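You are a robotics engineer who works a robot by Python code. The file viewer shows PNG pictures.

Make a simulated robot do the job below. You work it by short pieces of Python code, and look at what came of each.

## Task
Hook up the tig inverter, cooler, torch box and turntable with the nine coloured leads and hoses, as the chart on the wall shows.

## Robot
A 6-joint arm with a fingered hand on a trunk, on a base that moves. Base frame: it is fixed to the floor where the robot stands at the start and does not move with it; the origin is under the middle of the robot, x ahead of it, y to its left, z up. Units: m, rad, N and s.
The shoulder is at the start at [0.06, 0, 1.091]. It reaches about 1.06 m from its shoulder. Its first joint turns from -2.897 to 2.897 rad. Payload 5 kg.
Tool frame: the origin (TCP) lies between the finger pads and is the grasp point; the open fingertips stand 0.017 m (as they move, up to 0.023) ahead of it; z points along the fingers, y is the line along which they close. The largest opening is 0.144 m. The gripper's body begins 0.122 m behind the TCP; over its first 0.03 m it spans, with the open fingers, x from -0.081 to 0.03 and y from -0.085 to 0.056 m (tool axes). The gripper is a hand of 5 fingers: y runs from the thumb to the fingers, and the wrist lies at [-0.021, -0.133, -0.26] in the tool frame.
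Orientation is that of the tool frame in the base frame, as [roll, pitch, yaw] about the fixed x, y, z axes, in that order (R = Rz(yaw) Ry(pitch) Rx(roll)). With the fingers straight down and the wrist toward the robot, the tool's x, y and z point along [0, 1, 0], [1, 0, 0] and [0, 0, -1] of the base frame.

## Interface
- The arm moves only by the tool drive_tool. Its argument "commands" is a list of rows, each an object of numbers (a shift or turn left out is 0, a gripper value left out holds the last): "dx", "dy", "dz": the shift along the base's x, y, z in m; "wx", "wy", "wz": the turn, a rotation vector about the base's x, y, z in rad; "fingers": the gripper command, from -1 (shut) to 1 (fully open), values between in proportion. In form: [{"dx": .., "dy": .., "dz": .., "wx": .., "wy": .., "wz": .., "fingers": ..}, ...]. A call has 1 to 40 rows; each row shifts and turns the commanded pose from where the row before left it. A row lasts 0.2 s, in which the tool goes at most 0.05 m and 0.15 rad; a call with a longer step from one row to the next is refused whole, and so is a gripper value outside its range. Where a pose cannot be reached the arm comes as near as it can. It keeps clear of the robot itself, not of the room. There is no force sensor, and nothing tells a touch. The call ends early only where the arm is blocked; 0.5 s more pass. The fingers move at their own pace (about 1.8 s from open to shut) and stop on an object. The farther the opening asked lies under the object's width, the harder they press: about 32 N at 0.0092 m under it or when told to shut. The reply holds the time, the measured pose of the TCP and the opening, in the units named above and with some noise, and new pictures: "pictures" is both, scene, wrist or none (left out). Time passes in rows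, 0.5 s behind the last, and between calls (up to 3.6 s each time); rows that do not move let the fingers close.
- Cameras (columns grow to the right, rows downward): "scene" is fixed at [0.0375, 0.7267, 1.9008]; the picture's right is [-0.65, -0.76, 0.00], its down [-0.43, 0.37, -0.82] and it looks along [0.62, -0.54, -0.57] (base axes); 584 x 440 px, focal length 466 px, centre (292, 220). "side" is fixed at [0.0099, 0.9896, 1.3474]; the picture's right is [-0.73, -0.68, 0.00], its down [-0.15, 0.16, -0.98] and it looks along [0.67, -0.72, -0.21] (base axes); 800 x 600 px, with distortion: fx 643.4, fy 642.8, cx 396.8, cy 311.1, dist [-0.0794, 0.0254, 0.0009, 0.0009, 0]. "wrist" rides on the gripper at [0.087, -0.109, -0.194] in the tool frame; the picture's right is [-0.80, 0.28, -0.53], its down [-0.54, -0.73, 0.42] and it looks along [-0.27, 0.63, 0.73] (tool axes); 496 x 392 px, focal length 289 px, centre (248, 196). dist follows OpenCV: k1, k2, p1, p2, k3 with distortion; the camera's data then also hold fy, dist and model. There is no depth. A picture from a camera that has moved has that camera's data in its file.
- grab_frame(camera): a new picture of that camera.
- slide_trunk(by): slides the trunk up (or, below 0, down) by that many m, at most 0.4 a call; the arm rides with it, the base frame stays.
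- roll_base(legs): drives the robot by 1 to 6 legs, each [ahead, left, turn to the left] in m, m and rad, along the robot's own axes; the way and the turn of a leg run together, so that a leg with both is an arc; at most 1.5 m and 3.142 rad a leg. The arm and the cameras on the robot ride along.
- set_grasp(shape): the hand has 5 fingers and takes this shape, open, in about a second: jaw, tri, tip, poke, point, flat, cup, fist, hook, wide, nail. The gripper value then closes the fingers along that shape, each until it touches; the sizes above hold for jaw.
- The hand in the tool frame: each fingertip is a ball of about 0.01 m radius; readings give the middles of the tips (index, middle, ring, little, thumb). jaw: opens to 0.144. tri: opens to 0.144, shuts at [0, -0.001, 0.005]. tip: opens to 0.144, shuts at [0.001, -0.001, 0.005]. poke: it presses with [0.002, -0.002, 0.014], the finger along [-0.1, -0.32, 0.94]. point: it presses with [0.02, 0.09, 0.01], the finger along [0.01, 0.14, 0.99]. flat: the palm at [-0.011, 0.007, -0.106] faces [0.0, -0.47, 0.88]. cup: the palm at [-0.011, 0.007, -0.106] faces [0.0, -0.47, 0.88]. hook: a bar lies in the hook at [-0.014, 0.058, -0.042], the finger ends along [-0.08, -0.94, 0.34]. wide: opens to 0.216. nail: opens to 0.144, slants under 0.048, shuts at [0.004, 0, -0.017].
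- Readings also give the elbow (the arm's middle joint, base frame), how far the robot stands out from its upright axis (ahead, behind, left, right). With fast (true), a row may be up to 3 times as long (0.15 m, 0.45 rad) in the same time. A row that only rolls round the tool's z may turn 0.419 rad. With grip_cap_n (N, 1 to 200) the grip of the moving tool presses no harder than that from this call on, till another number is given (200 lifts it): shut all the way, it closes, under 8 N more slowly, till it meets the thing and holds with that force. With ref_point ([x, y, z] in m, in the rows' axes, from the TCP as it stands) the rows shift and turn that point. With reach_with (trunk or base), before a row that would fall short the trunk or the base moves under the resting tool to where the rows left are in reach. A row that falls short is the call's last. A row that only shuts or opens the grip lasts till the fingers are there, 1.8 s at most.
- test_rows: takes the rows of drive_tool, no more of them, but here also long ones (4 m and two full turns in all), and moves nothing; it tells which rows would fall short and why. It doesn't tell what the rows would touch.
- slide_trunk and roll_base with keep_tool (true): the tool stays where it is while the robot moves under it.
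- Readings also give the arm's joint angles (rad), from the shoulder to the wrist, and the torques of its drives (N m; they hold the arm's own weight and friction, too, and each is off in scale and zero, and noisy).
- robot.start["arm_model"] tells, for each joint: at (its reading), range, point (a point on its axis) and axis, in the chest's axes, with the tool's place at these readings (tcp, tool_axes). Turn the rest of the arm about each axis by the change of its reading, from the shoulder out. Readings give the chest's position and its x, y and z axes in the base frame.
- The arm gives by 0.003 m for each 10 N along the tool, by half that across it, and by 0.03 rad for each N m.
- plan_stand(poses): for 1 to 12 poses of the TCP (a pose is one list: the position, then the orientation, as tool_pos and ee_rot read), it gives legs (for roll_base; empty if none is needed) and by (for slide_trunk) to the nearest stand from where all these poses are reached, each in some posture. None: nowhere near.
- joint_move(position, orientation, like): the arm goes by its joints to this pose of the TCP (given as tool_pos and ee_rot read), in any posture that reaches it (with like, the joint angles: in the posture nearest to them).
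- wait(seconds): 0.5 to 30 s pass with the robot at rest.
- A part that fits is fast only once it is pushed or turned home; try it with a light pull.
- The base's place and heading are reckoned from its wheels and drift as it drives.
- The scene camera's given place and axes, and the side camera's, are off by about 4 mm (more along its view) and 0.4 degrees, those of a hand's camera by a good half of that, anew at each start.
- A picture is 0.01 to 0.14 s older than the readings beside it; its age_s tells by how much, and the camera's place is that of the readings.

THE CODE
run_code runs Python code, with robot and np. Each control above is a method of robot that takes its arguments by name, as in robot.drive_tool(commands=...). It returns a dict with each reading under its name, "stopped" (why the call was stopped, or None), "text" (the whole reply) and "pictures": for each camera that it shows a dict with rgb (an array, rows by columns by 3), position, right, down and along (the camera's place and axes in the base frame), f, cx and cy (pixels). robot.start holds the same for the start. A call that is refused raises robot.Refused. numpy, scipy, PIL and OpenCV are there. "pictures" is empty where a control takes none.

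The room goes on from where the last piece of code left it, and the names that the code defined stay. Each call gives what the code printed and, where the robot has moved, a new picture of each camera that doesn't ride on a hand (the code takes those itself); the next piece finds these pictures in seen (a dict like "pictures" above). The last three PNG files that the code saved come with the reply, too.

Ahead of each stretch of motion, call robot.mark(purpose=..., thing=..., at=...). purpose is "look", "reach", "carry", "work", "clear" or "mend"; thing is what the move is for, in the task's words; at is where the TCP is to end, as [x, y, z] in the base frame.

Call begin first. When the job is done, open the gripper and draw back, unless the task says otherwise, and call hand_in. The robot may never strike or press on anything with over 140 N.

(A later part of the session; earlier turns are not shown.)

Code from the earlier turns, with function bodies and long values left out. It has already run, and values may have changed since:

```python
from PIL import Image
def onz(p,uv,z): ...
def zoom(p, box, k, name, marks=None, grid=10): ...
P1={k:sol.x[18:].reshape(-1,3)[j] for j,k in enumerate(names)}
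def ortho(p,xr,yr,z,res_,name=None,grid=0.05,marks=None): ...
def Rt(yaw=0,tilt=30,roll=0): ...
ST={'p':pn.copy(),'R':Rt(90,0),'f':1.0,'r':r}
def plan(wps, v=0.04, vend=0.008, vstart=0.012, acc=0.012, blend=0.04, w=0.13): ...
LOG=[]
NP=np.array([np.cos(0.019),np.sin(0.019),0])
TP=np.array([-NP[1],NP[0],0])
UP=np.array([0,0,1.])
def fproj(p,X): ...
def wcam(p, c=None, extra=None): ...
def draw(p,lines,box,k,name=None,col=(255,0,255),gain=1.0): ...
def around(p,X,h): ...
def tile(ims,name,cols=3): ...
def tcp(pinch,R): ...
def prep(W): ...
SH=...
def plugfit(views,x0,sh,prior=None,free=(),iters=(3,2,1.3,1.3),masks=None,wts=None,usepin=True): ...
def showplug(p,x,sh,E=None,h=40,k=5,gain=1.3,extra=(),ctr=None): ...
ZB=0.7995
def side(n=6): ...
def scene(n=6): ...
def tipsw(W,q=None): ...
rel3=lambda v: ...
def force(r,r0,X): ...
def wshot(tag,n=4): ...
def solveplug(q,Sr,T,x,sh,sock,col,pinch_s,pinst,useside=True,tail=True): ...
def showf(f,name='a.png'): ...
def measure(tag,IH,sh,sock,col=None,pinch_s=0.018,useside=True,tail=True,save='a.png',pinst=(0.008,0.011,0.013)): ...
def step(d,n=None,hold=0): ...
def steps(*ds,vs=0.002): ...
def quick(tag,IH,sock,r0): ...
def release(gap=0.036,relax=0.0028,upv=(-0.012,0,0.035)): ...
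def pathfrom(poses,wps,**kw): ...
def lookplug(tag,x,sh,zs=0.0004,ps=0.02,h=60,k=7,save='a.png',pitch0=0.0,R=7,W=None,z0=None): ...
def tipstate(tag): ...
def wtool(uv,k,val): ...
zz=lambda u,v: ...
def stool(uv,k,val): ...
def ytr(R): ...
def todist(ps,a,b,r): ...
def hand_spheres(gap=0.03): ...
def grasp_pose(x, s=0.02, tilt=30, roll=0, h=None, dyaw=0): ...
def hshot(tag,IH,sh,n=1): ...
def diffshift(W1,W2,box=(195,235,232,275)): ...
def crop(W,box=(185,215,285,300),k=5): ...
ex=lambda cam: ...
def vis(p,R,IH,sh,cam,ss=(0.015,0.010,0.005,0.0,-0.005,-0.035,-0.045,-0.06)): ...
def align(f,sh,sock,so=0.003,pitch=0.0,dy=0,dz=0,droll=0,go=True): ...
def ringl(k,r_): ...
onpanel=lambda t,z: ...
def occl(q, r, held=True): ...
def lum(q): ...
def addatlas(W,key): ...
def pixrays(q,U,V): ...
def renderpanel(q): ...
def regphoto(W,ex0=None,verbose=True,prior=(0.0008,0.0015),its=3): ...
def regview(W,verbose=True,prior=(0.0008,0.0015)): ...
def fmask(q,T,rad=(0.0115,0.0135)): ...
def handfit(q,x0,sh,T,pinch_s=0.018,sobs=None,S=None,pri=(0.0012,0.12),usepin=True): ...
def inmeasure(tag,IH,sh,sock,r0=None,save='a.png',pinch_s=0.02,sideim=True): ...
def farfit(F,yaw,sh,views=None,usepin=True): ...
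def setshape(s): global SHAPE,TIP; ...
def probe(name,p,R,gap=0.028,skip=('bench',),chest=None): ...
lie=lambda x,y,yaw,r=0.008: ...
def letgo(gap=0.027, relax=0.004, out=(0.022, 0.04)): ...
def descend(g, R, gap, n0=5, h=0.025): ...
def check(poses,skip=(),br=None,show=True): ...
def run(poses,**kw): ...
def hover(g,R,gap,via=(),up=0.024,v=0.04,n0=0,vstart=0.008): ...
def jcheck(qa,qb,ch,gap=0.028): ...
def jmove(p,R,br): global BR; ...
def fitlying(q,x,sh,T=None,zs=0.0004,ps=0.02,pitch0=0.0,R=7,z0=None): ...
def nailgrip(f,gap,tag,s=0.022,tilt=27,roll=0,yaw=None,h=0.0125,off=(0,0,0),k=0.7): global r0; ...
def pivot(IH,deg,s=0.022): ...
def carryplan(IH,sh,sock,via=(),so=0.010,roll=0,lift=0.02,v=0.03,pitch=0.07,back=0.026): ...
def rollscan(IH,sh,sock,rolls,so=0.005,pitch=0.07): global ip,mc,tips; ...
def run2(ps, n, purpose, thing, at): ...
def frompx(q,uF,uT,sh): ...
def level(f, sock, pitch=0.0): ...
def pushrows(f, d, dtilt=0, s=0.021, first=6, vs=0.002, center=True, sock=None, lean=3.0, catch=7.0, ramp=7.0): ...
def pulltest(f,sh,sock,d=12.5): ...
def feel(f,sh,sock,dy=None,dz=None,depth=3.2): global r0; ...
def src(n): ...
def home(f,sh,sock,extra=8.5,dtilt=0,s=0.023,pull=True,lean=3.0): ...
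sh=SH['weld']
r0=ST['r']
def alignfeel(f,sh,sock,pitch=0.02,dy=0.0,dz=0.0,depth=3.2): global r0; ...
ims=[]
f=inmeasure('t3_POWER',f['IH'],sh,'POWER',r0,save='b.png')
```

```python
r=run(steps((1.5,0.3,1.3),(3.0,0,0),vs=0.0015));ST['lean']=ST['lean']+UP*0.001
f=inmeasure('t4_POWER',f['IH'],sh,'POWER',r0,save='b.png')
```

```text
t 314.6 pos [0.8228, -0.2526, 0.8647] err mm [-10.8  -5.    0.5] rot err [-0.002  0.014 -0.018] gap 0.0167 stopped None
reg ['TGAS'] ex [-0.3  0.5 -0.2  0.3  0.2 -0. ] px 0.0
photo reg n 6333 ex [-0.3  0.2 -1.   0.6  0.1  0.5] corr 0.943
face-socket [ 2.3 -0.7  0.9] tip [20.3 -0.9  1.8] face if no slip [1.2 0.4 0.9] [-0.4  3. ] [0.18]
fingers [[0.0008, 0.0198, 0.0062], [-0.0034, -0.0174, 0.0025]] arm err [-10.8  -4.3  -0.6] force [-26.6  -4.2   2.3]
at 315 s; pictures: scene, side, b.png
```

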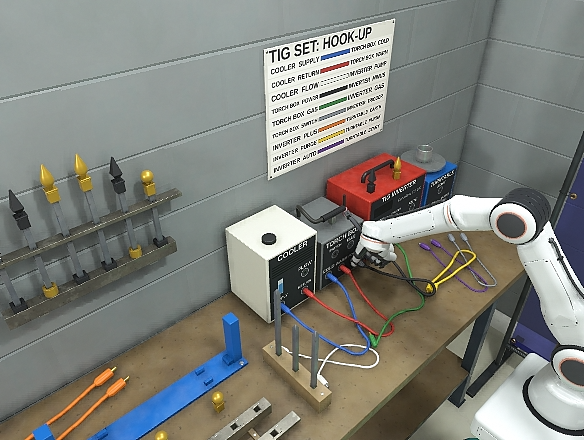

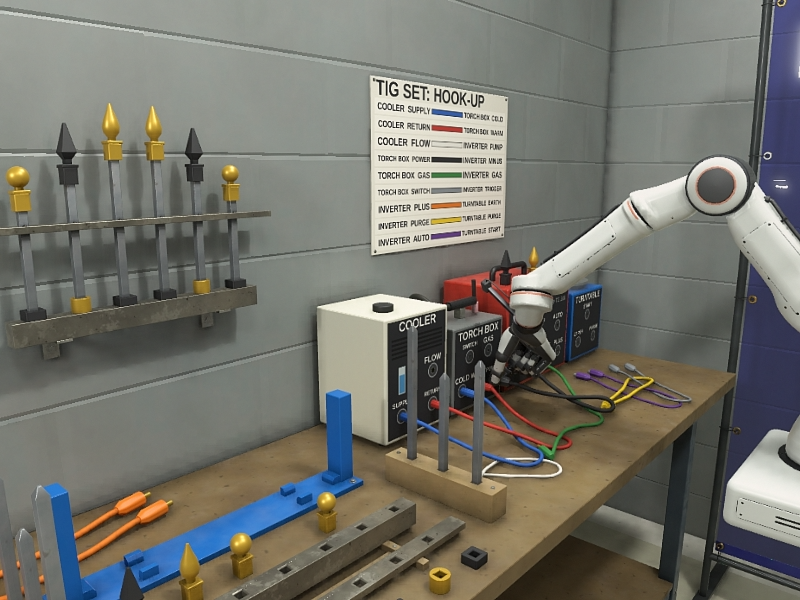

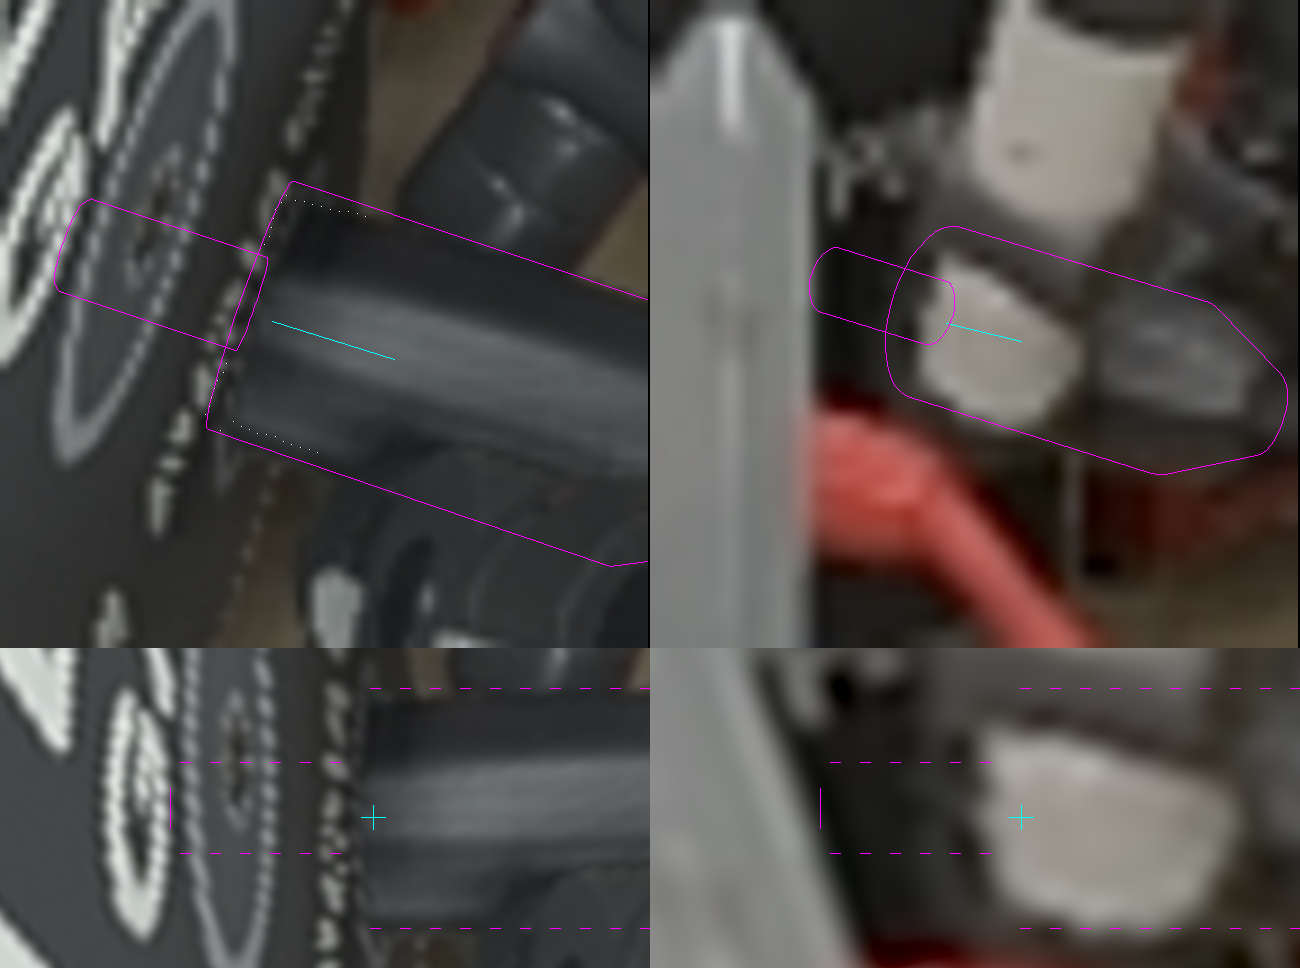

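```python
f=pulltest(f,sh,'POWER',d=15.0)
ims=[]
for W in LOG[-3:]:
    q=wcam(W,None,W.get('ex'));k='POWER'
    ims.append(draw(q,[np.array([P1[k]-TP*0.018,P1[k]-TP*0.014]),np.array([P1[k]+TP*0.018,P1[k]+TP*0.014])],around(q,P1[k],24),9,gain=2.0))
tile(ims,'a.png',3)
S=side();C=scene()
ortho(C,(0.43,0.87),(-0.55,0.25),ZB+0.008,0.0007,'b.png')
```

```text
t 315.6 pos [0.8207, -0.253, 0.8624] err mm [ 2.1 -1.5 -0.3] rot err [-0.003 -0.    -0.003] gap 0.0169 stopped None
reg ['TGAS'] ex [ 0.1  0.1 -0.   0.1 -0.   0. ] px 0.0
photo reg n 8209 ex [ 0.   0.5  0.2 -1.5  0.4  0.2] corr 0.948
face-socket [ 2.7 -1.2  1.1] tip [20.6 -1.3  2.5] face if no slip [ 0.1 -0.8  1.1] [-0.3  4.4] [0.17]
fingers [[0.0006, 0.0187, 0.0061], [-0.0008, -0.0178, 0.0029]] arm err [ 2.  -1.1  0.8] force [ 2.3 -1.5 -0.6]
at 316 s; pictures: scene, side, a.png, b.png
```

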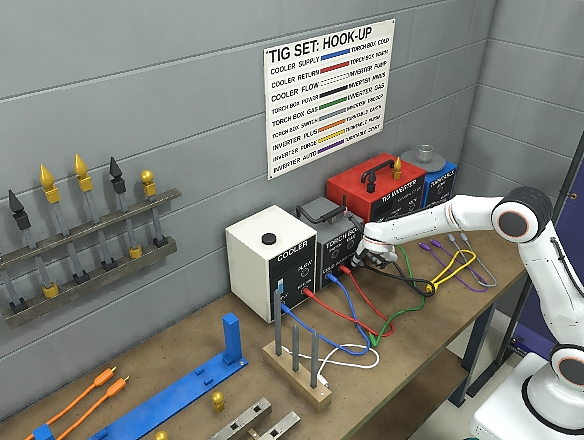

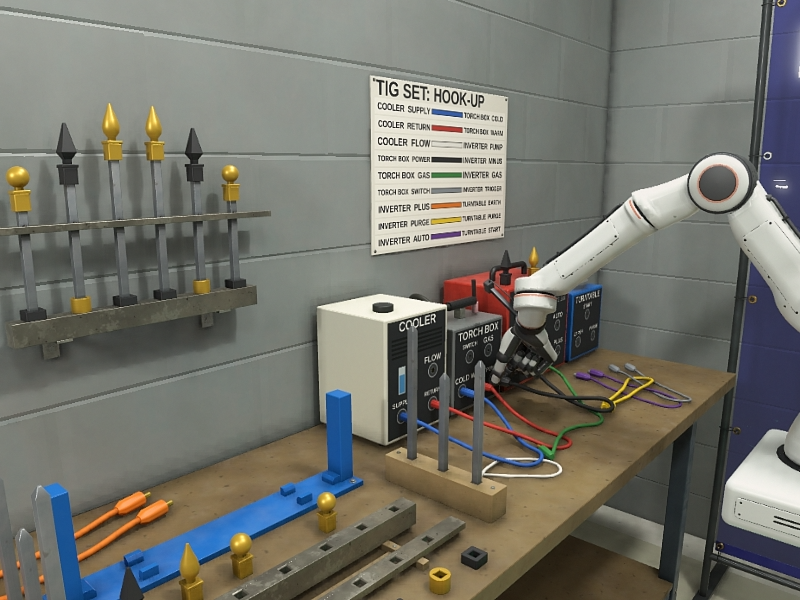

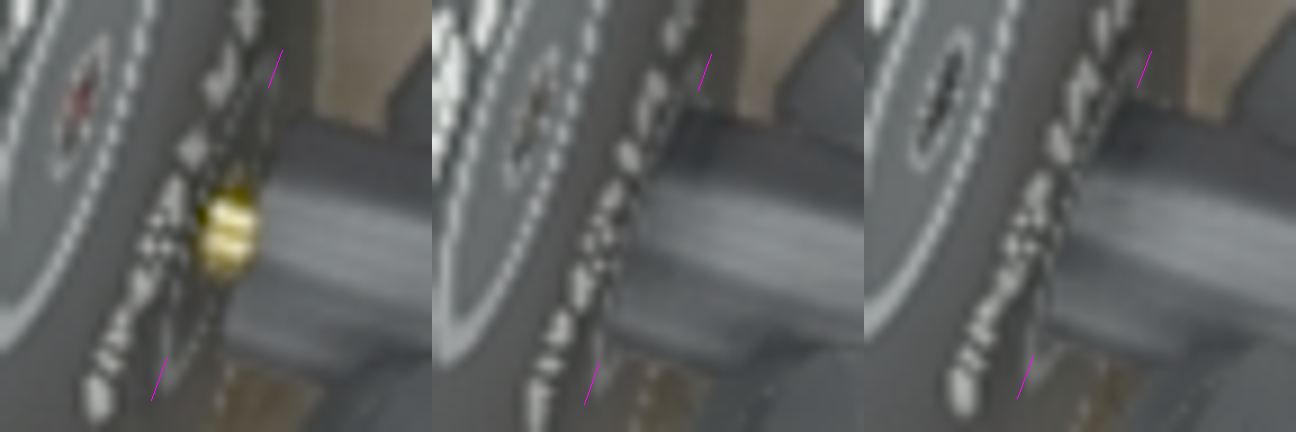

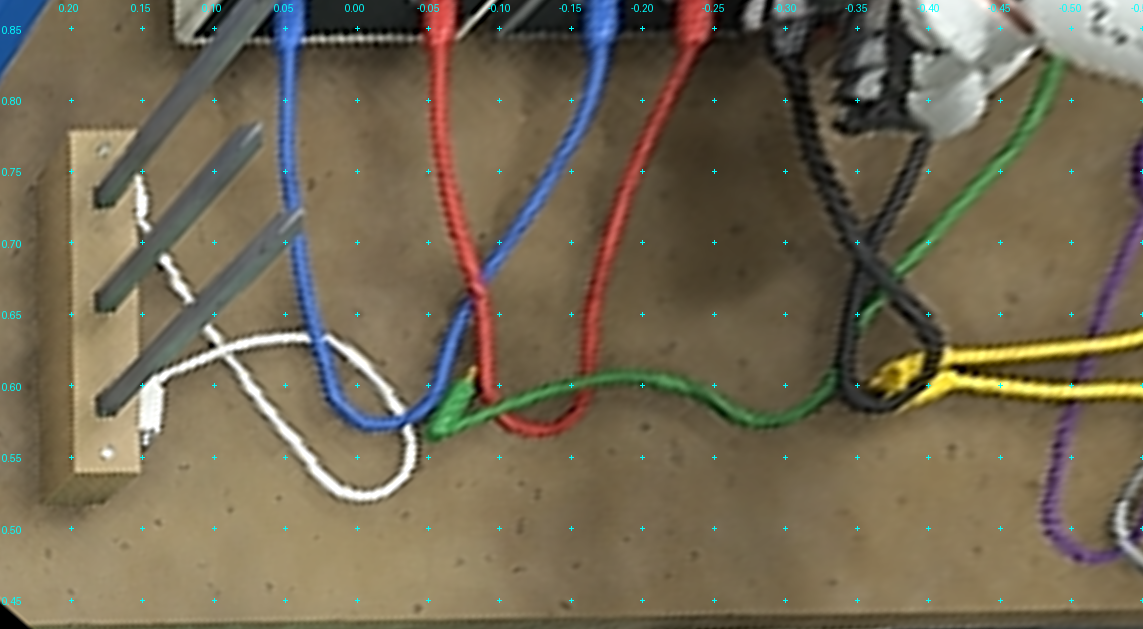

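```python
for ch in([0.063,-0.215,1.053],[0.063,-0.215,0.95],[-0.04,-0.215,1.053]):
    print(ch)
    for nm,p,R in [('gcord',(0.595,-0.125,0.815),Rt(105,10,15)),('gcord',(0.595,-0.125,0.815),Rt(105,25,20)),('g1 nail',(0.585,-0.068,0.797),Rt(-35,26,0)),('front55',(0.51,-0.25,0.797),Rt(55,26,0)),('front0',(0.51,-0.2,0.797),Rt(0,26,0)),('front-40',(0.51,-0.2,0.797),Rt(-40,26,0)),('front90',(0.50,-0.15,0.797),Rt(90,26,0)),('w1cord',(0.68,0.125,0.815),Rt(35,15,25))]:
        probe(nm,np.array(p),R,0.024,chest=ch)
zoom(C,(340,320,410,380),12,'a.png');zoom(S,(500,420,590,490),10,'b.png')
W=[W for W in LOG if W['tag']=='hov_r2'][0];Image.fromarray(W['rgb']).resize((992,784),Image.BICUBIC).save('c.png')
```

```text
[0.063, -0.215, 1.053]
gcord [ 0.595 -0.125  0.815] [105.  10.  15.] J1 0.28 el 2.17 J4 -2.43 J5 -0.48 J6 2.59 (0.1435, 'tbox', 53) | J1 0.28 el 2.17 J4 0.47 J5 0.48 J6 -0.80 (0.1435, 'tbox', 53)
gcord [ 0.595 -0.125  0.815] [105.  25.  20.] J1 0.39 el 2.06 J4 -2.16 J5 -0.75 J6 2.56 (0.138, 'tbox', 53) | J1 0.39 el 2.06 J4 0.59 J5 0.75 J6 -0.98 (0.138, 'tbox', 53)
g1 nail [ 0.585 -0.068  0.797] [-35.  26.  -0.] J1 0.66 el 1.78 J4 3.05 J5 -1.58 J6 0.64 (0.0154, 'rod3', 62) | J1 0.66 el 1.78 J4 -1.03 J5 1.58 J6 2.84 (0.0154, 'rod3', 62)
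front55 [ 0.51  -0.25   0.797] [55. 26.  0.] J1 0.06 el 2.80 J4 -0.21 J5 -0.58 J6 0.97 (0.2925, 'tbox', 3) | J1 0.06 el 2.80 J4 2.64 J5 0.58 J6 -2.47 (0.2925, 'tbox', 3)
front0 [ 0.51  -0.2    0.797] [ 0. 26.  0.] J1 0.21 el 2.57 J4 2.18 J5 -0.98 J6 0.44 (0.2555, 'rod3', 62) | J1 0.21 el 2.57 J4 -1.48 J5 0.98 J6 3.06 (0.2555, 'rod3', 62)
front-40 [ 0.51  -0.2    0.797] [-40.  26.  -0.] J1 0.43 el 2.19 J4 2.89 J5 -1.36 J6 0.62 (0.1545, 'rod3', 62) | J1 0.43 el 2.19 J4 -1.02 J5 1.36 J6 3.00 (0.1545, 'rod3', 62)
front90 [ 0.5   -0.15   0.797] [90. 26.  0.] J1 0.14 el 2.69 J4 -0.96 J5 -0.68 J6 1.28 (0.278, 'tbox', 19) | J1 0.14 el 2.69 J4 1.84 J5 0.68 J6 -2.21 (0.278, 'tbox', 19)
w1cord [0.68  0.125 0.815] [35. 15. 25.] J1 0.58 el 1.70 J4 3.00 J5 -0.79 J6 -1.02 (0.0174, 'rod1', 64) | J1 0.58 el 1.70 J4 -0.55 J5 0.79 J6 1.71 (0.0174, 'rod1', 64)
[0.063, -0.215, 0.95]
gcord [ 0.595 -0.125  0.815] [105.  10.  15.] J1 0.09 el 2.10 J4 -2.56 J5 -0.74 J6 2.90 (0.1435, 'tbox', 53) | J1 0.09 el 2.10 J4 0.19 J5 0.74 J6 -0.63 (0.1435, 'tbox', 53)
gcord [ 0.595 -0.125  0.815] [105.  25.  20.] J1 0.20 el 2.01 J4 -2.27 J5 -0.97 J6 2.85 (0.138, 'tbox', 53) | J1 0.20 el 2.01 J4 0.36 J5 0.97 J6 -0.81 (0.138, 'tbox', 53)
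g1 nail [ 0.585 -0.068  0.797] [-35.  26.  -0.] J1 0.48 el 1.76 J4 -3.12 J5 -1.80 J6 0.63 (0.0154, 'rod3', 62) | J1 0.48 el 1.76 J4 -1.10 J5 1.80 J6 2.64 (0.0154, 'rod3', 62)
front55 [ 0.51  -0.25   0.797] [55. 26.  0.] J1 -0.39 el 2.77 J4 -1.54 J5 -0.19 J6 2.14 (0.2925, 'tbox', 3) | J1 -0.39 el 2.77 J4 1.50 J5 0.19 J6 -1.09 (0.2925, 'tbox', 3)
front0 [ 0.51  -0.2    0.797] [ 0. 26.  0.] J1 -0.12 el 2.55 J4 2.49 J5 -1.17 J6 0.11 (0.2555, 'rod3', 62) | J1 -0.12 el 2.55 J4 -1.30 J5 1.17 J6 2.61 (0.2555, 'rod3', 62)
front-40 [ 0.51  -0.2    0.797] [-40.  26.  -0.] J1 0.20 el 2.17 J4 3.03 J5 -1.62 J6 0.57 (0.1545, 'rod3', 62) | J1 0.20 el 2.17 J4 -1.08 J5 1.62 J6 2.75 (0.1545, 'rod3', 62)
front90 [ 0.5   -0.15   0.797] [90. 26.  0.] J1 -0.25 el 2.66 J4 -1.63 J5 -0.62 J6 2.03 (0.278, 'tbox', 19) | J1 -0.25 el 2.66 J4 1.19 J5 0.62 J6 -1.43 (0.278, 'tbox', 19)
w1cord [0.68  0.125 0.815] [35. 15. 25.] J1 0.43 el 1.63 J4 3.14 J5 -1.02 J6 -1.05 (0.0174, 'rod1', 64) | J1 0.43 el 1.63 J4 -0.55 J5 1.02 J6 1.55 (0.0174, 'rod1', 64)
[-0.04, -0.215, 1.053]
gcord [ 0.595 -0.125  0.815] [105.  10.  15.] J1 0.50 el 1.82 J4 -2.52 J5 -0.60 J6 2.75 (0.1435, 'tbox', 53) | J1 0.50 el 1.82 J4 0.32 J5 0.60 J6 -0.70 (0.1435, 'tbox', 53)
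gcord [ 0.595 -0.125  0.815] [105.  25.  20.] J1 0.61 el 1.70 J4 -2.24 J5 -0.87 J6 2.75 (0.138, 'tbox', 53) | J1 0.61 el 1.70 J4 0.45 J5 0.87 J6 -0.85 (0.138, 'tbox', 53)
g1 nail [ 0.585 -0.068  0.797] [-35.  26.  -0.] J1 0.85 el 1.43 J4 3.06 J5 -1.71 J6 0.54 (0.0154, 'rod3', 62) | J1 0.85 el 1.43 J4 -1.12 J5 1.71 J6 2.64 (0.0154, 'rod3', 62)
front55 [ 0.51  -0.25   0.797] [55. 26.  0.] J1 0.24 el 2.52 J4 -0.13 J5 -0.46 J6 0.93 (0.2925, 'tbox', 3) | J1 0.24 el 2.52 J4 2.78 J5 0.46 J6 -2.45 (0.2925, 'tbox', 3)
front0 [ 0.51  -0.2    0.797] [ 0. 26.  0.] J1 0.37 el 2.30 J4 2.17 J5 -0.96 J6 0.27 (0.2555, 'rod3', 62) | J1 0.37 el 2.30 J4 -1.48 J5 0.96 J6 2.90 (0.2555, 'rod3', 62)
front-40 [ 0.51  -0.2    0.797] [-40.  26.  -0.] J1 0.61 el 1.88 J4 2.89 J5 -1.46 J6 0.52 (0.1545, 'rod3', 62) | J1 0.61 el 1.88 J4 -1.09 J5 1.46 J6 2.83 (0.1545, 'rod3', 62)
front90 [ 0.5   -0.15   0.797] [90. 26.  0.] J1 0.31 el 2.40 J4 -1.05 J5 -0.60 J6 1.43 (0.278, 'tbox', 19) | J1 0.31 el 2.40 J4 1.78 J5 0.60 J6 -2.02 (0.278, 'tbox', 19)
w1cord [0.68  0.125 0.815] [35. 15. 25.] J1 0.80 el 1.31 J4 3.12 J5 -0.94 J6 -1.15 (0.0174, 'rod1', 64) | J1 0.80 el 1.31 J4 -0.52 J5 0.94 J6 1.49 (0.0174, 'rod1', 64)
at 316 s; pictures: a.png, b.png, c.png
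```

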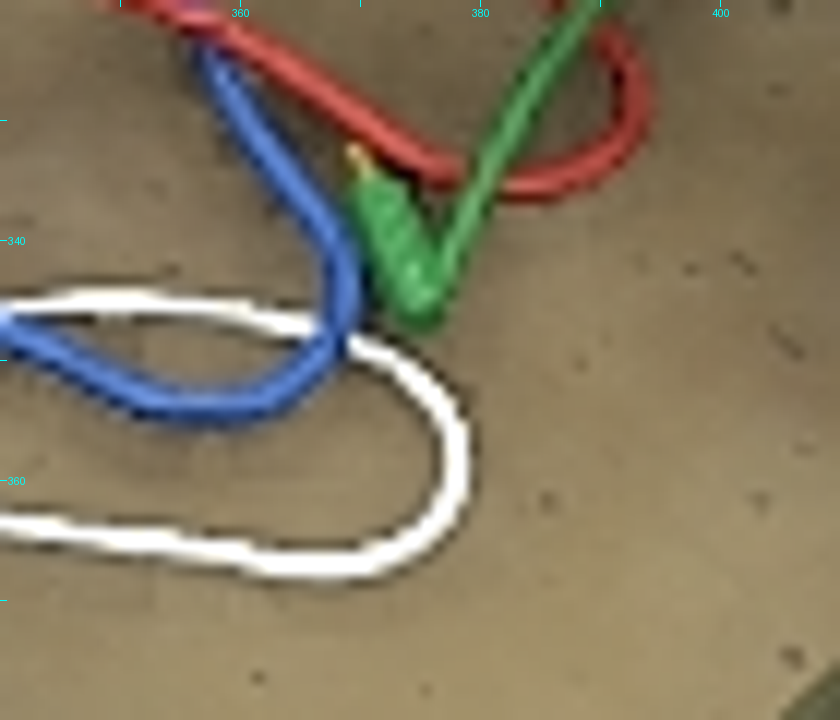

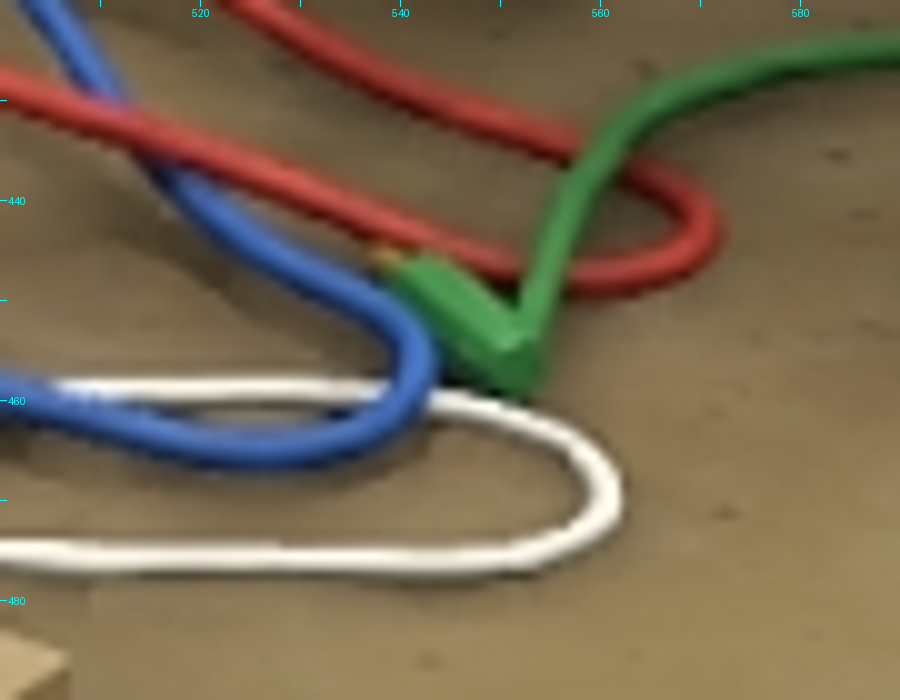

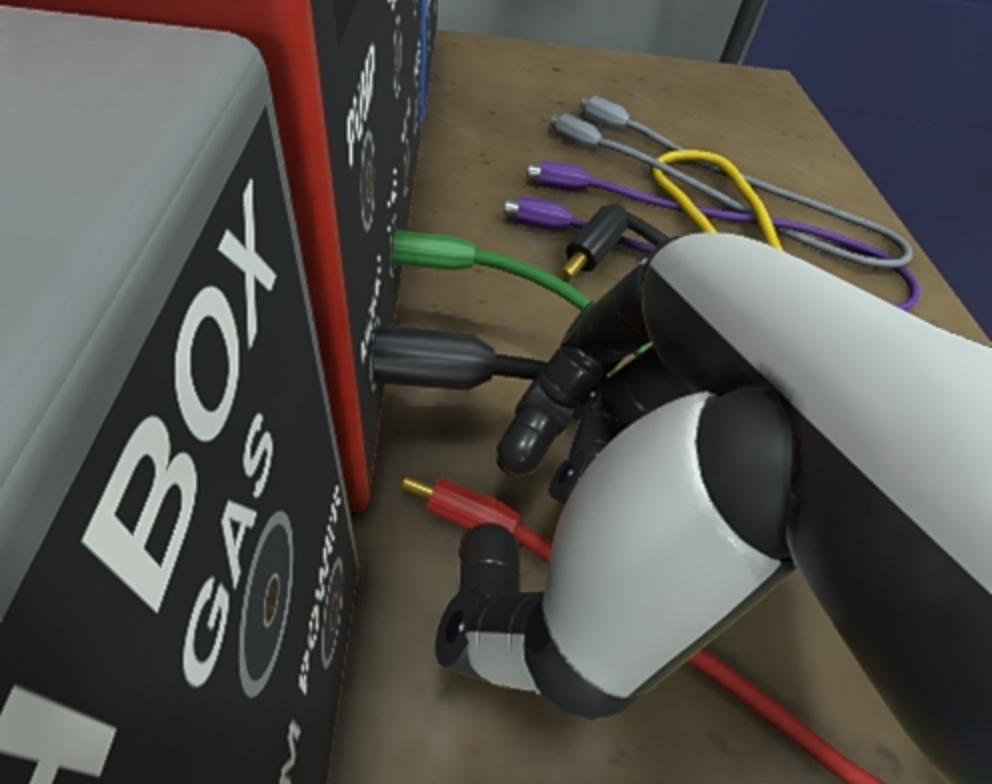

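```python
from scipy.interpolate import splprep,splev
def dense(uv,n=400):
    uv=np.array(uv,float);t,_=splprep(uv.T,s=0,k=min(3,len(uv)-1));return np.array(splev(np.linspace(0,1,n),t)).T
def curve3(pa,A,pb,B,n=12,zr=(0.80,0.90)):
    A=dense(A,n);B=dense(B);out=[]
    for uv in A:
        zs=np.arange(zr[0],zr[1],0.0003);X=np.array([onz(pa,uv,z) for z in zs]);U=fproj(pb,X)
        d=np.linalg.norm(U[:,None]-B[None],axis=2).min(1);i=d.argmin();out.append(np.r_[X[i],d[i]])
    return np.array(out)
G=curve3(C,[(376.3,342.5),(378.5,338),(380.5,333.5),(384,327),(389,320.5)],S,[(553,453),(554.5,447),(557.5,438.5),(561,432),(567,428),(577,425.5),(590,424.3)],8)
print(G.round(4))
x=frompx(C,(370.5,335),(375,345),SH['hose']);x[4]=-0.2
fg=plugfit([S,C],x,SH['hose'],prior=lambda z:[(z[2]-ZB-0.009)/0.002,(z[4]+0.1)/0.3],iters=(2.5,2,1.3,1))
print(fg['x'],np.degrees(fg['x'][3:]),fg['rms'])
tile([showplug(v,fg['x'],SH['hose'],None,h=18,k=14) for v in(S,C)],'a.png',2)
B=curve3(C,[(358,326),(364,334),(368.5,341),(368,348),(362,353.5),(353,353.8),(341,347.5)],S,[(508,422),(513,433),(523,444.5),(536,450.5),(541.5,455.5),(539,462),(527,465),(512,462.5),(500,458)],10);print(B.round(4))
```

```text
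[[ 0.5689 -0.0607  0.8162  1.2335]
 [ 0.5792 -0.0818  0.8054  0.7601]
 [ 0.5874 -0.0991  0.8     0.5625]
 [ 0.5929 -0.1127  0.8     0.4325]
 [ 0.598  -0.1266  0.8     0.1535]
 [ 0.5971 -0.1327  0.8102  0.0112]
 [ 0.5952 -0.1387  0.8207  0.0074]
 [ 0.5969 -0.1518  0.8222  0.04  ]]
[ 0.5989 -0.0739  0.8062 -0.6338 -0.2538] [-36.3127 -14.5399] [0.31, 0.14]
[[ 0.6524 -0.0736  0.8081  0.0262]
 [ 0.6336 -0.0685  0.8048  0.0828]
 [ 0.612  -0.0637  0.8054  0.0325]
 [ 0.5911 -0.0531  0.8075  0.0842]
 [ 0.5758 -0.0336  0.8087  0.3721]
 [ 0.5736 -0.014   0.8051  0.0365]
 [ 0.5796  0.005   0.8063  0.0642]
 [ 0.5924  0.0182  0.8087  0.0874]
 [ 0.5683  0.0757  0.8882  0.0888]
 [ 0.6261  0.0289  0.8129  0.1119]]
at 316 s; pictures: a.png
```

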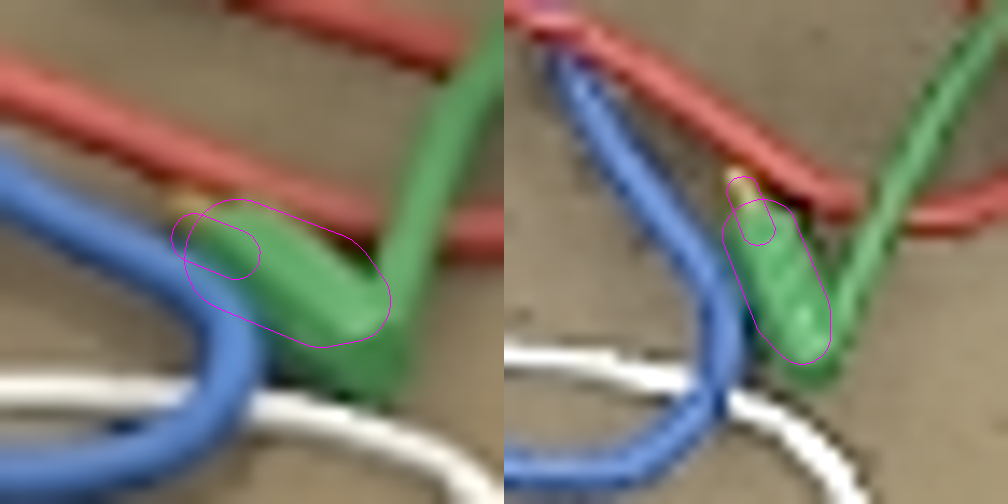

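```python
ps,w1,w2=letgo(gap=0.036,relax=0.002,out=(0.03,0.045))
n=len(ps)
R=Rt(100,12,12);g=tcp((0.597,-0.133,0.813),R)
ps=pathfrom(ps,[w1,w2,(np.array([0.69,-0.21,0.92]),Rt(40,20,24),0.03),(g+[0,0,0.06],R,0.022),(g+[0,0,0.03],R,0.022,0.012)],vstart=0.006,vend=0.005)
check(ps);print(todist(ps,P1['WARM'],P1['WARM']-NP*0.05,0.008))
robot.mark(purpose='clear',thing='black lead plug in TORCH BOX POWER',at=w2[0].round(3).tolist())
r=run2(ps,n+4,'reach','green hose, near its free plug',g)
W=wshot('hov_gc');prep(W);q=regview(W);S=side();C=scene()
Image.fromarray(W['rgb']).resize((992,784),Image.BICUBIC).save('a.png')
zoom(W,(160,170,340,330),6,'b.png')
```

```text
rows 24 clear (0.0075, 'tbox', 0, 1) J4 -1.17..0.53 J5 0.48..0.83 J6 -0.78..2.34 elbow 1.72..2.21 maxstep 0.31
0.0142
t 318.4 pos [0.7715, -0.2542, 0.8995] err mm [ 0.9  2.1 -0.9] rot err [-0.     0.001  0.002] gap 0.0369 stopped None
t 322.3 pos [0.5967, -0.1332, 0.8466] err mm [-1.5  1.1 -1.1] rot err [-0.001  0.005 -0.005] gap 0.0201 stopped None
reg ['RETURN', 'COLD', 'WARM', 'POWER', 'SWITCH', 'TGAS'] ex [ 0.3 -0.4 -1.   0.2 -1.   0.3] px 0.11
at 322 s; pictures: scene, side, a.png, b.png
```

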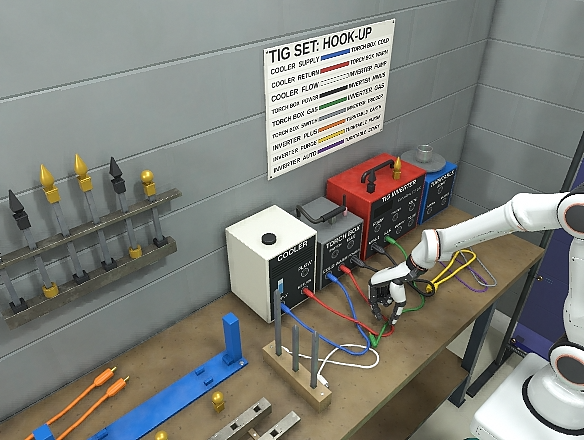

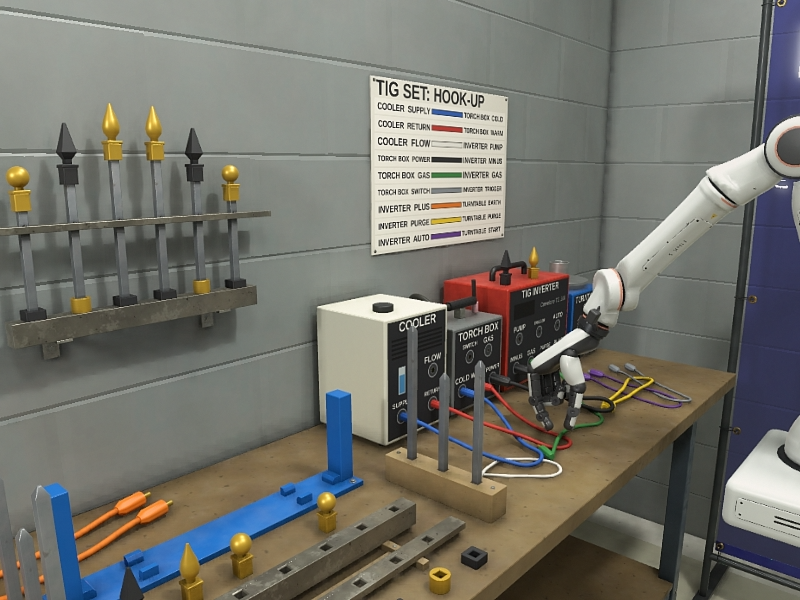

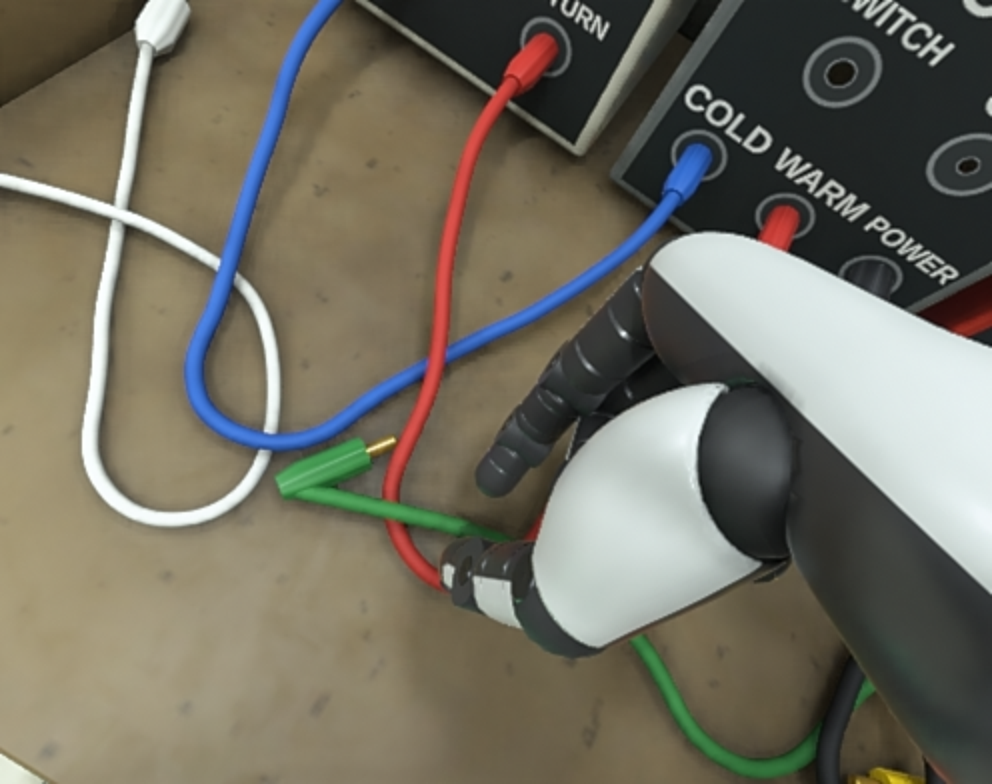

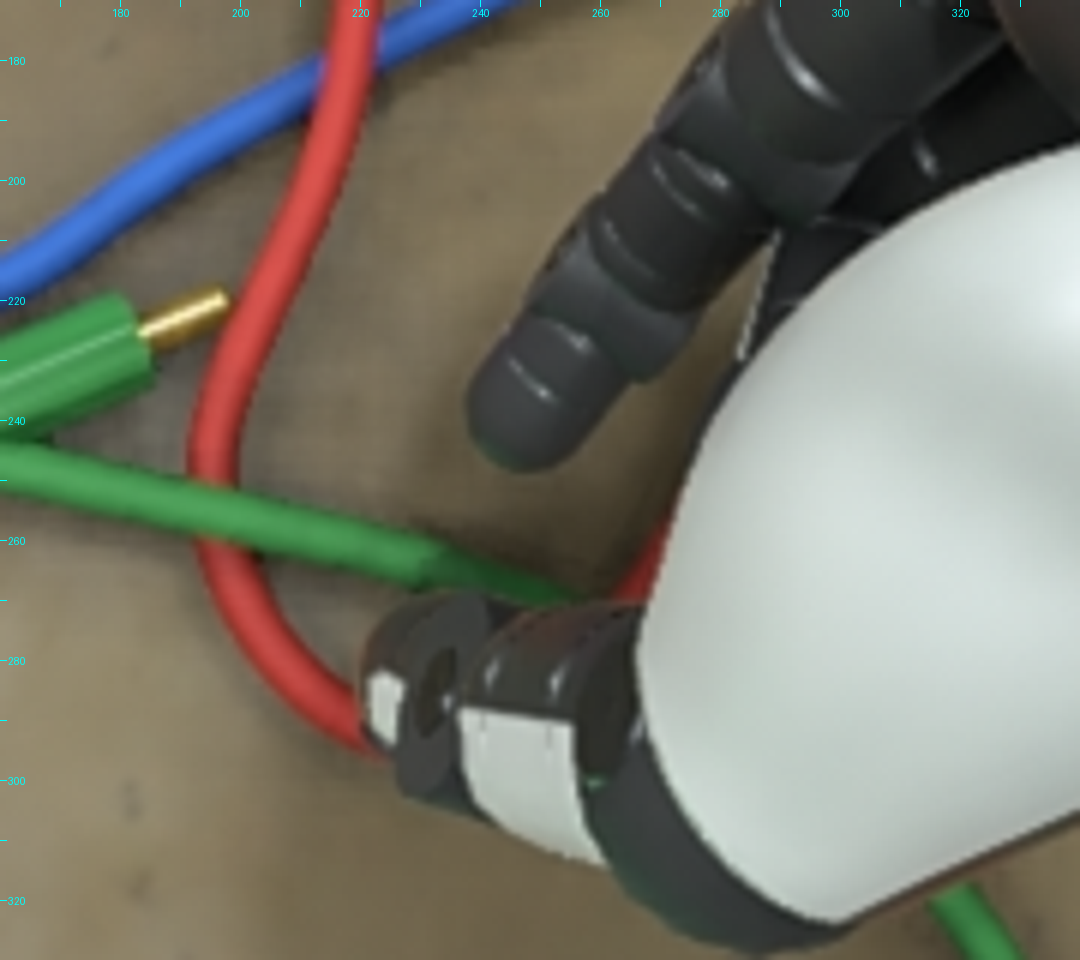

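```python
A=[(160,248.3),(180,252),(196,255.3),(215,259),(230,263.5),(248,268.5)]
print(curve3(q,A,S,[(553,453),(554.5,447),(557.5,438.5),(561,432),(567,428),(577,425.5),(590,424.3)],6).round(4))
print(curve3(q,A,C,[(376.3,342.5),(378.5,338),(380.5,333.5),(384,327),(389,320.5)],6).round(4))
print([onz(q,uv,ZB+0.004).round(4) for uv in[(196,240),(199,268),(207,283),(220,292)]])
fg=lookplug('x',frompx(q,(183,225.5),(142,243),SH['hose']),SH['hose'],W=W,h=40,k=8)
```

```text
[[ 0.566  -0.0741  0.839   0.0433]
 [ 0.5734 -0.0863  0.83    0.0396]
 [ 0.5802 -0.0999  0.8249  0.0058]
 [ 0.5884 -0.1146  0.8162  0.0554]
 [ 0.5921 -0.1296  0.8213  0.0345]
 [ 0.5982 -0.1457  0.8186  0.0103]]
[[ 0.5561 -0.0805  0.8972  0.0247]
 [ 0.5633 -0.0892  0.8819  0.0039]
 [ 0.5714 -0.0999  0.8651  0.0295]
 [ 0.5822 -0.1132  0.8417  0.0004]
 [ 0.59   -0.1287  0.8294  0.0055]
 [ 0.6005 -0.1471  0.8105  0.0099]]
[array([ 0.5968, -0.0921,  0.8035]), array([ 0.5771, -0.1092,  0.8035]), array([ 0.5702, -0.1228,  0.8035]), array([ 0.5701, -0.1371,  0.8035])]
reg ['RETURN', 'COLD', 'WARM', 'POWER', 'SWITCH', 'TGAS'] ex [ 0.3 -0.4 -1.   0.2 -1.   0.3] px 0.11
plug [ 0.5984 -0.0742  0.8074 -0.5199 -0.0215] yaw -29.8 moved [-1.6  0.3 -0.1] [0.14] arm err [-1.1 -0.2 -1.8]
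at 322 s; pictures: a.png
```

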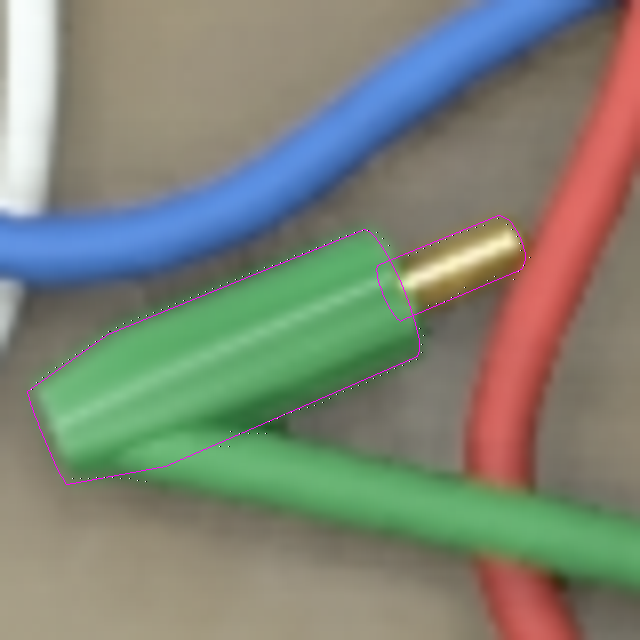

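```python
c=onz(q,(231,263.8),0.812);c2=onz(q,(205,257),0.812);print(c,np.degrees(np.arctan2(*(c2-c)[[1,0]])))
R=Rt(108,12,6);g=tcp(c+[0.0015,0.0005,0.0003],R)+[0.0005,0,0.001];r0=ST['r']
ps=plan([(g+[0,0,0.012],R,0.016),(g,R,0.016,0.005)],v=0.012,vstart=0.005,vend=0.003,blend=0.006);check(ps)
r=run(ps+[(g,R,-1.0)],grip_cap_n=10)
print(np.array(r['fingertips'])[[0,4]].tolist(),force(r,r0,g)[0])
W=wshot('grip_gc');prep(W);q=regview(W);T=tipsw(W,q);print((T-[0,0,ZB])*1e3)
zoom(W,(160,190,320,320),6,'a.png');S=side(3);zoom(S,(520,410,600,470),10,'b.png')
```

```text
[ 0.5947 -0.1311  0.812 ] 109.59791518573587
rows 5 clear (0.0035, 'bench', 0, 4) J4 0.72..1.02 J5 0.44..0.46 J6 -1.42..-1.03 elbow 2.23..2.26 maxstep 0.30
t 324.8 pos [0.5977, -0.1342, 0.8203] err mm [ 0.1 -2.3  2.2] rot err [-0.001  0.007 -0.003] gap 0.0 stopped None
[[0.0021, 0.0066, 0.0062], [0.0013, -0.0189, 0.005]] [ 2.6 -1.9  4.4]
reg ['RETURN', 'COLD', 'WARM', 'SWITCH'] ex [-0.5 -0.4 -1.   0.4  0.4 -0.1] px 0.13
[[ 602.4603 -129.2749   14.5368]
 [ 578.767  -137.9942   18.4004]]
at 325 s; pictures: scene, side, a.png, b.png
```

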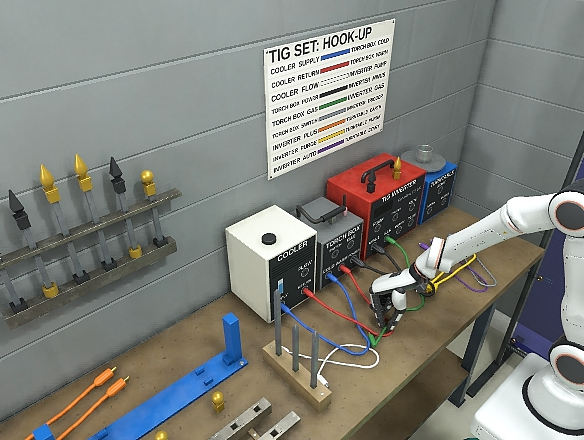

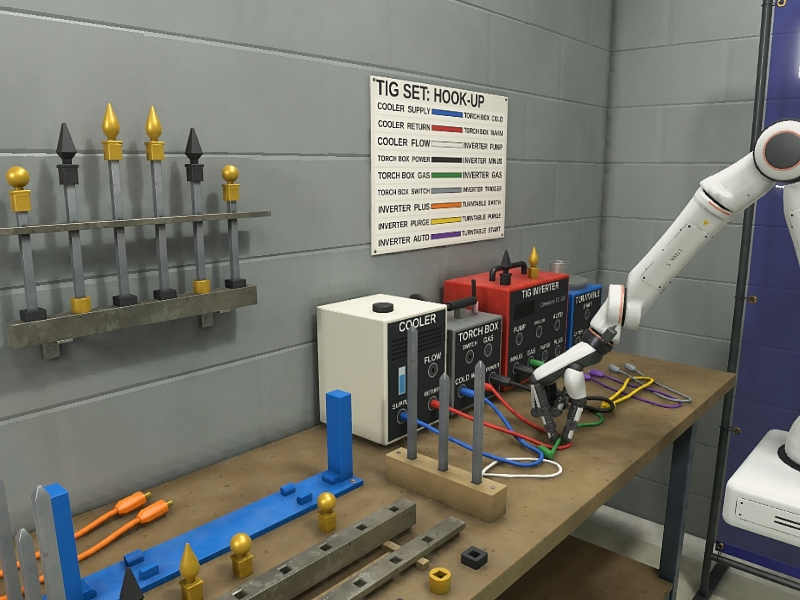

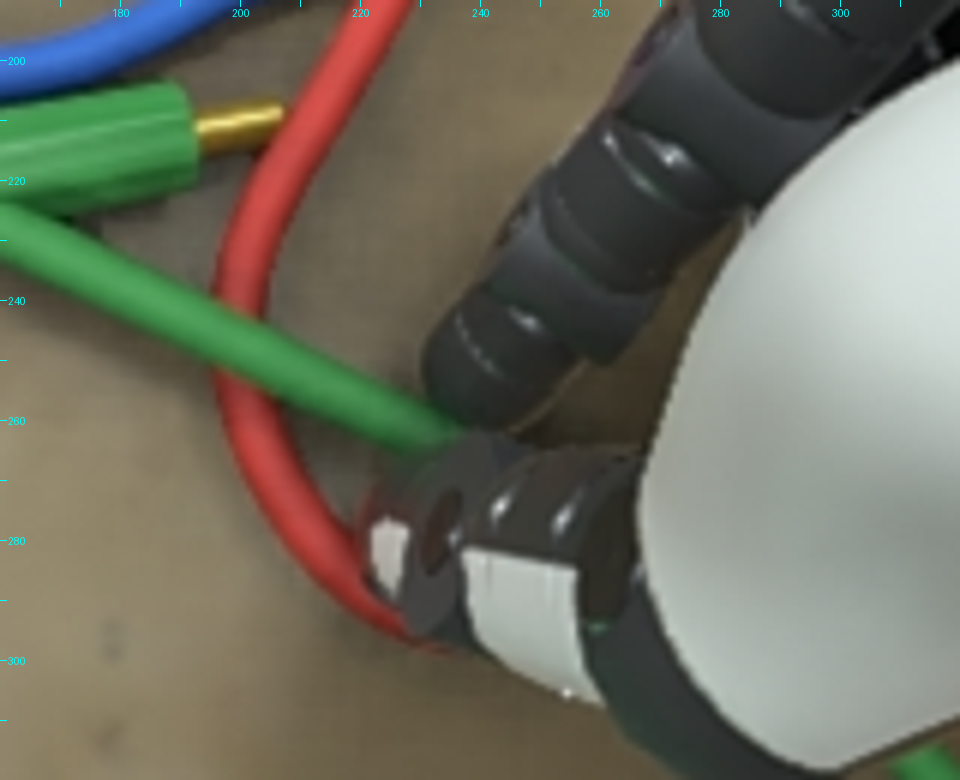

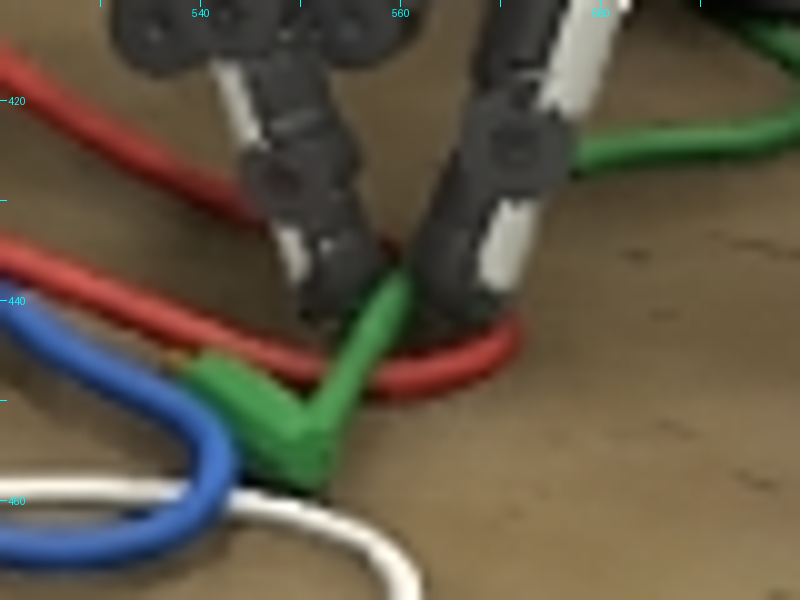

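```python
R2=Rt(15,12,18);p2=np.array([0.625,-0.245,0.895])
ps=plan([(ST['p']+[0,0,0.02],None,None,0.007),(np.array([0.59,-0.17,0.895]),Rt(75,12,14)),(p2,R2)],v=0.02,vstart=0.004,vend=0.006,acc=0.006,w=0.11);check(ps)
robot.mark(purpose='carry',thing='green hose plug to a clear patch of bench',at=[0.55,-0.25,0.82])
r=run(ps)
print(np.array(r['fingertips'])[[0,4]].tolist())
W=wshot('dangle_g');prep(W);q=regview(W);S=side(3);C=scene(3)
Image.fromarray(W['rgb']).resize((992,784),Image.BICUBIC).save('a.png');zoom(S,(500,350,640,470),7,'b.png')
```

```text
rows 20 clear (0.0097, 'bench', 0, 0) J4 -0.66..0.98 J5 0.42..0.80 J6 -1.38..1.52 elbow 2.15..2.27 maxstep 0.27
t 329.4 pos [0.6262, -0.246, 0.8961] err mm [ 1.2 -1.   1.1] rot err [0.001 0.    0.001] gap 0.0 stopped None
[[0.003, 0.0068, 0.0064], [0.0013, -0.0162, 0.0058]]
reg ['POWER', 'MINUS'] ex [-0.3 -0.6  0.2 -0.8  0.1 -0.3] px 0.01
at 329 s; pictures: scene, side, a.png, b.png
```

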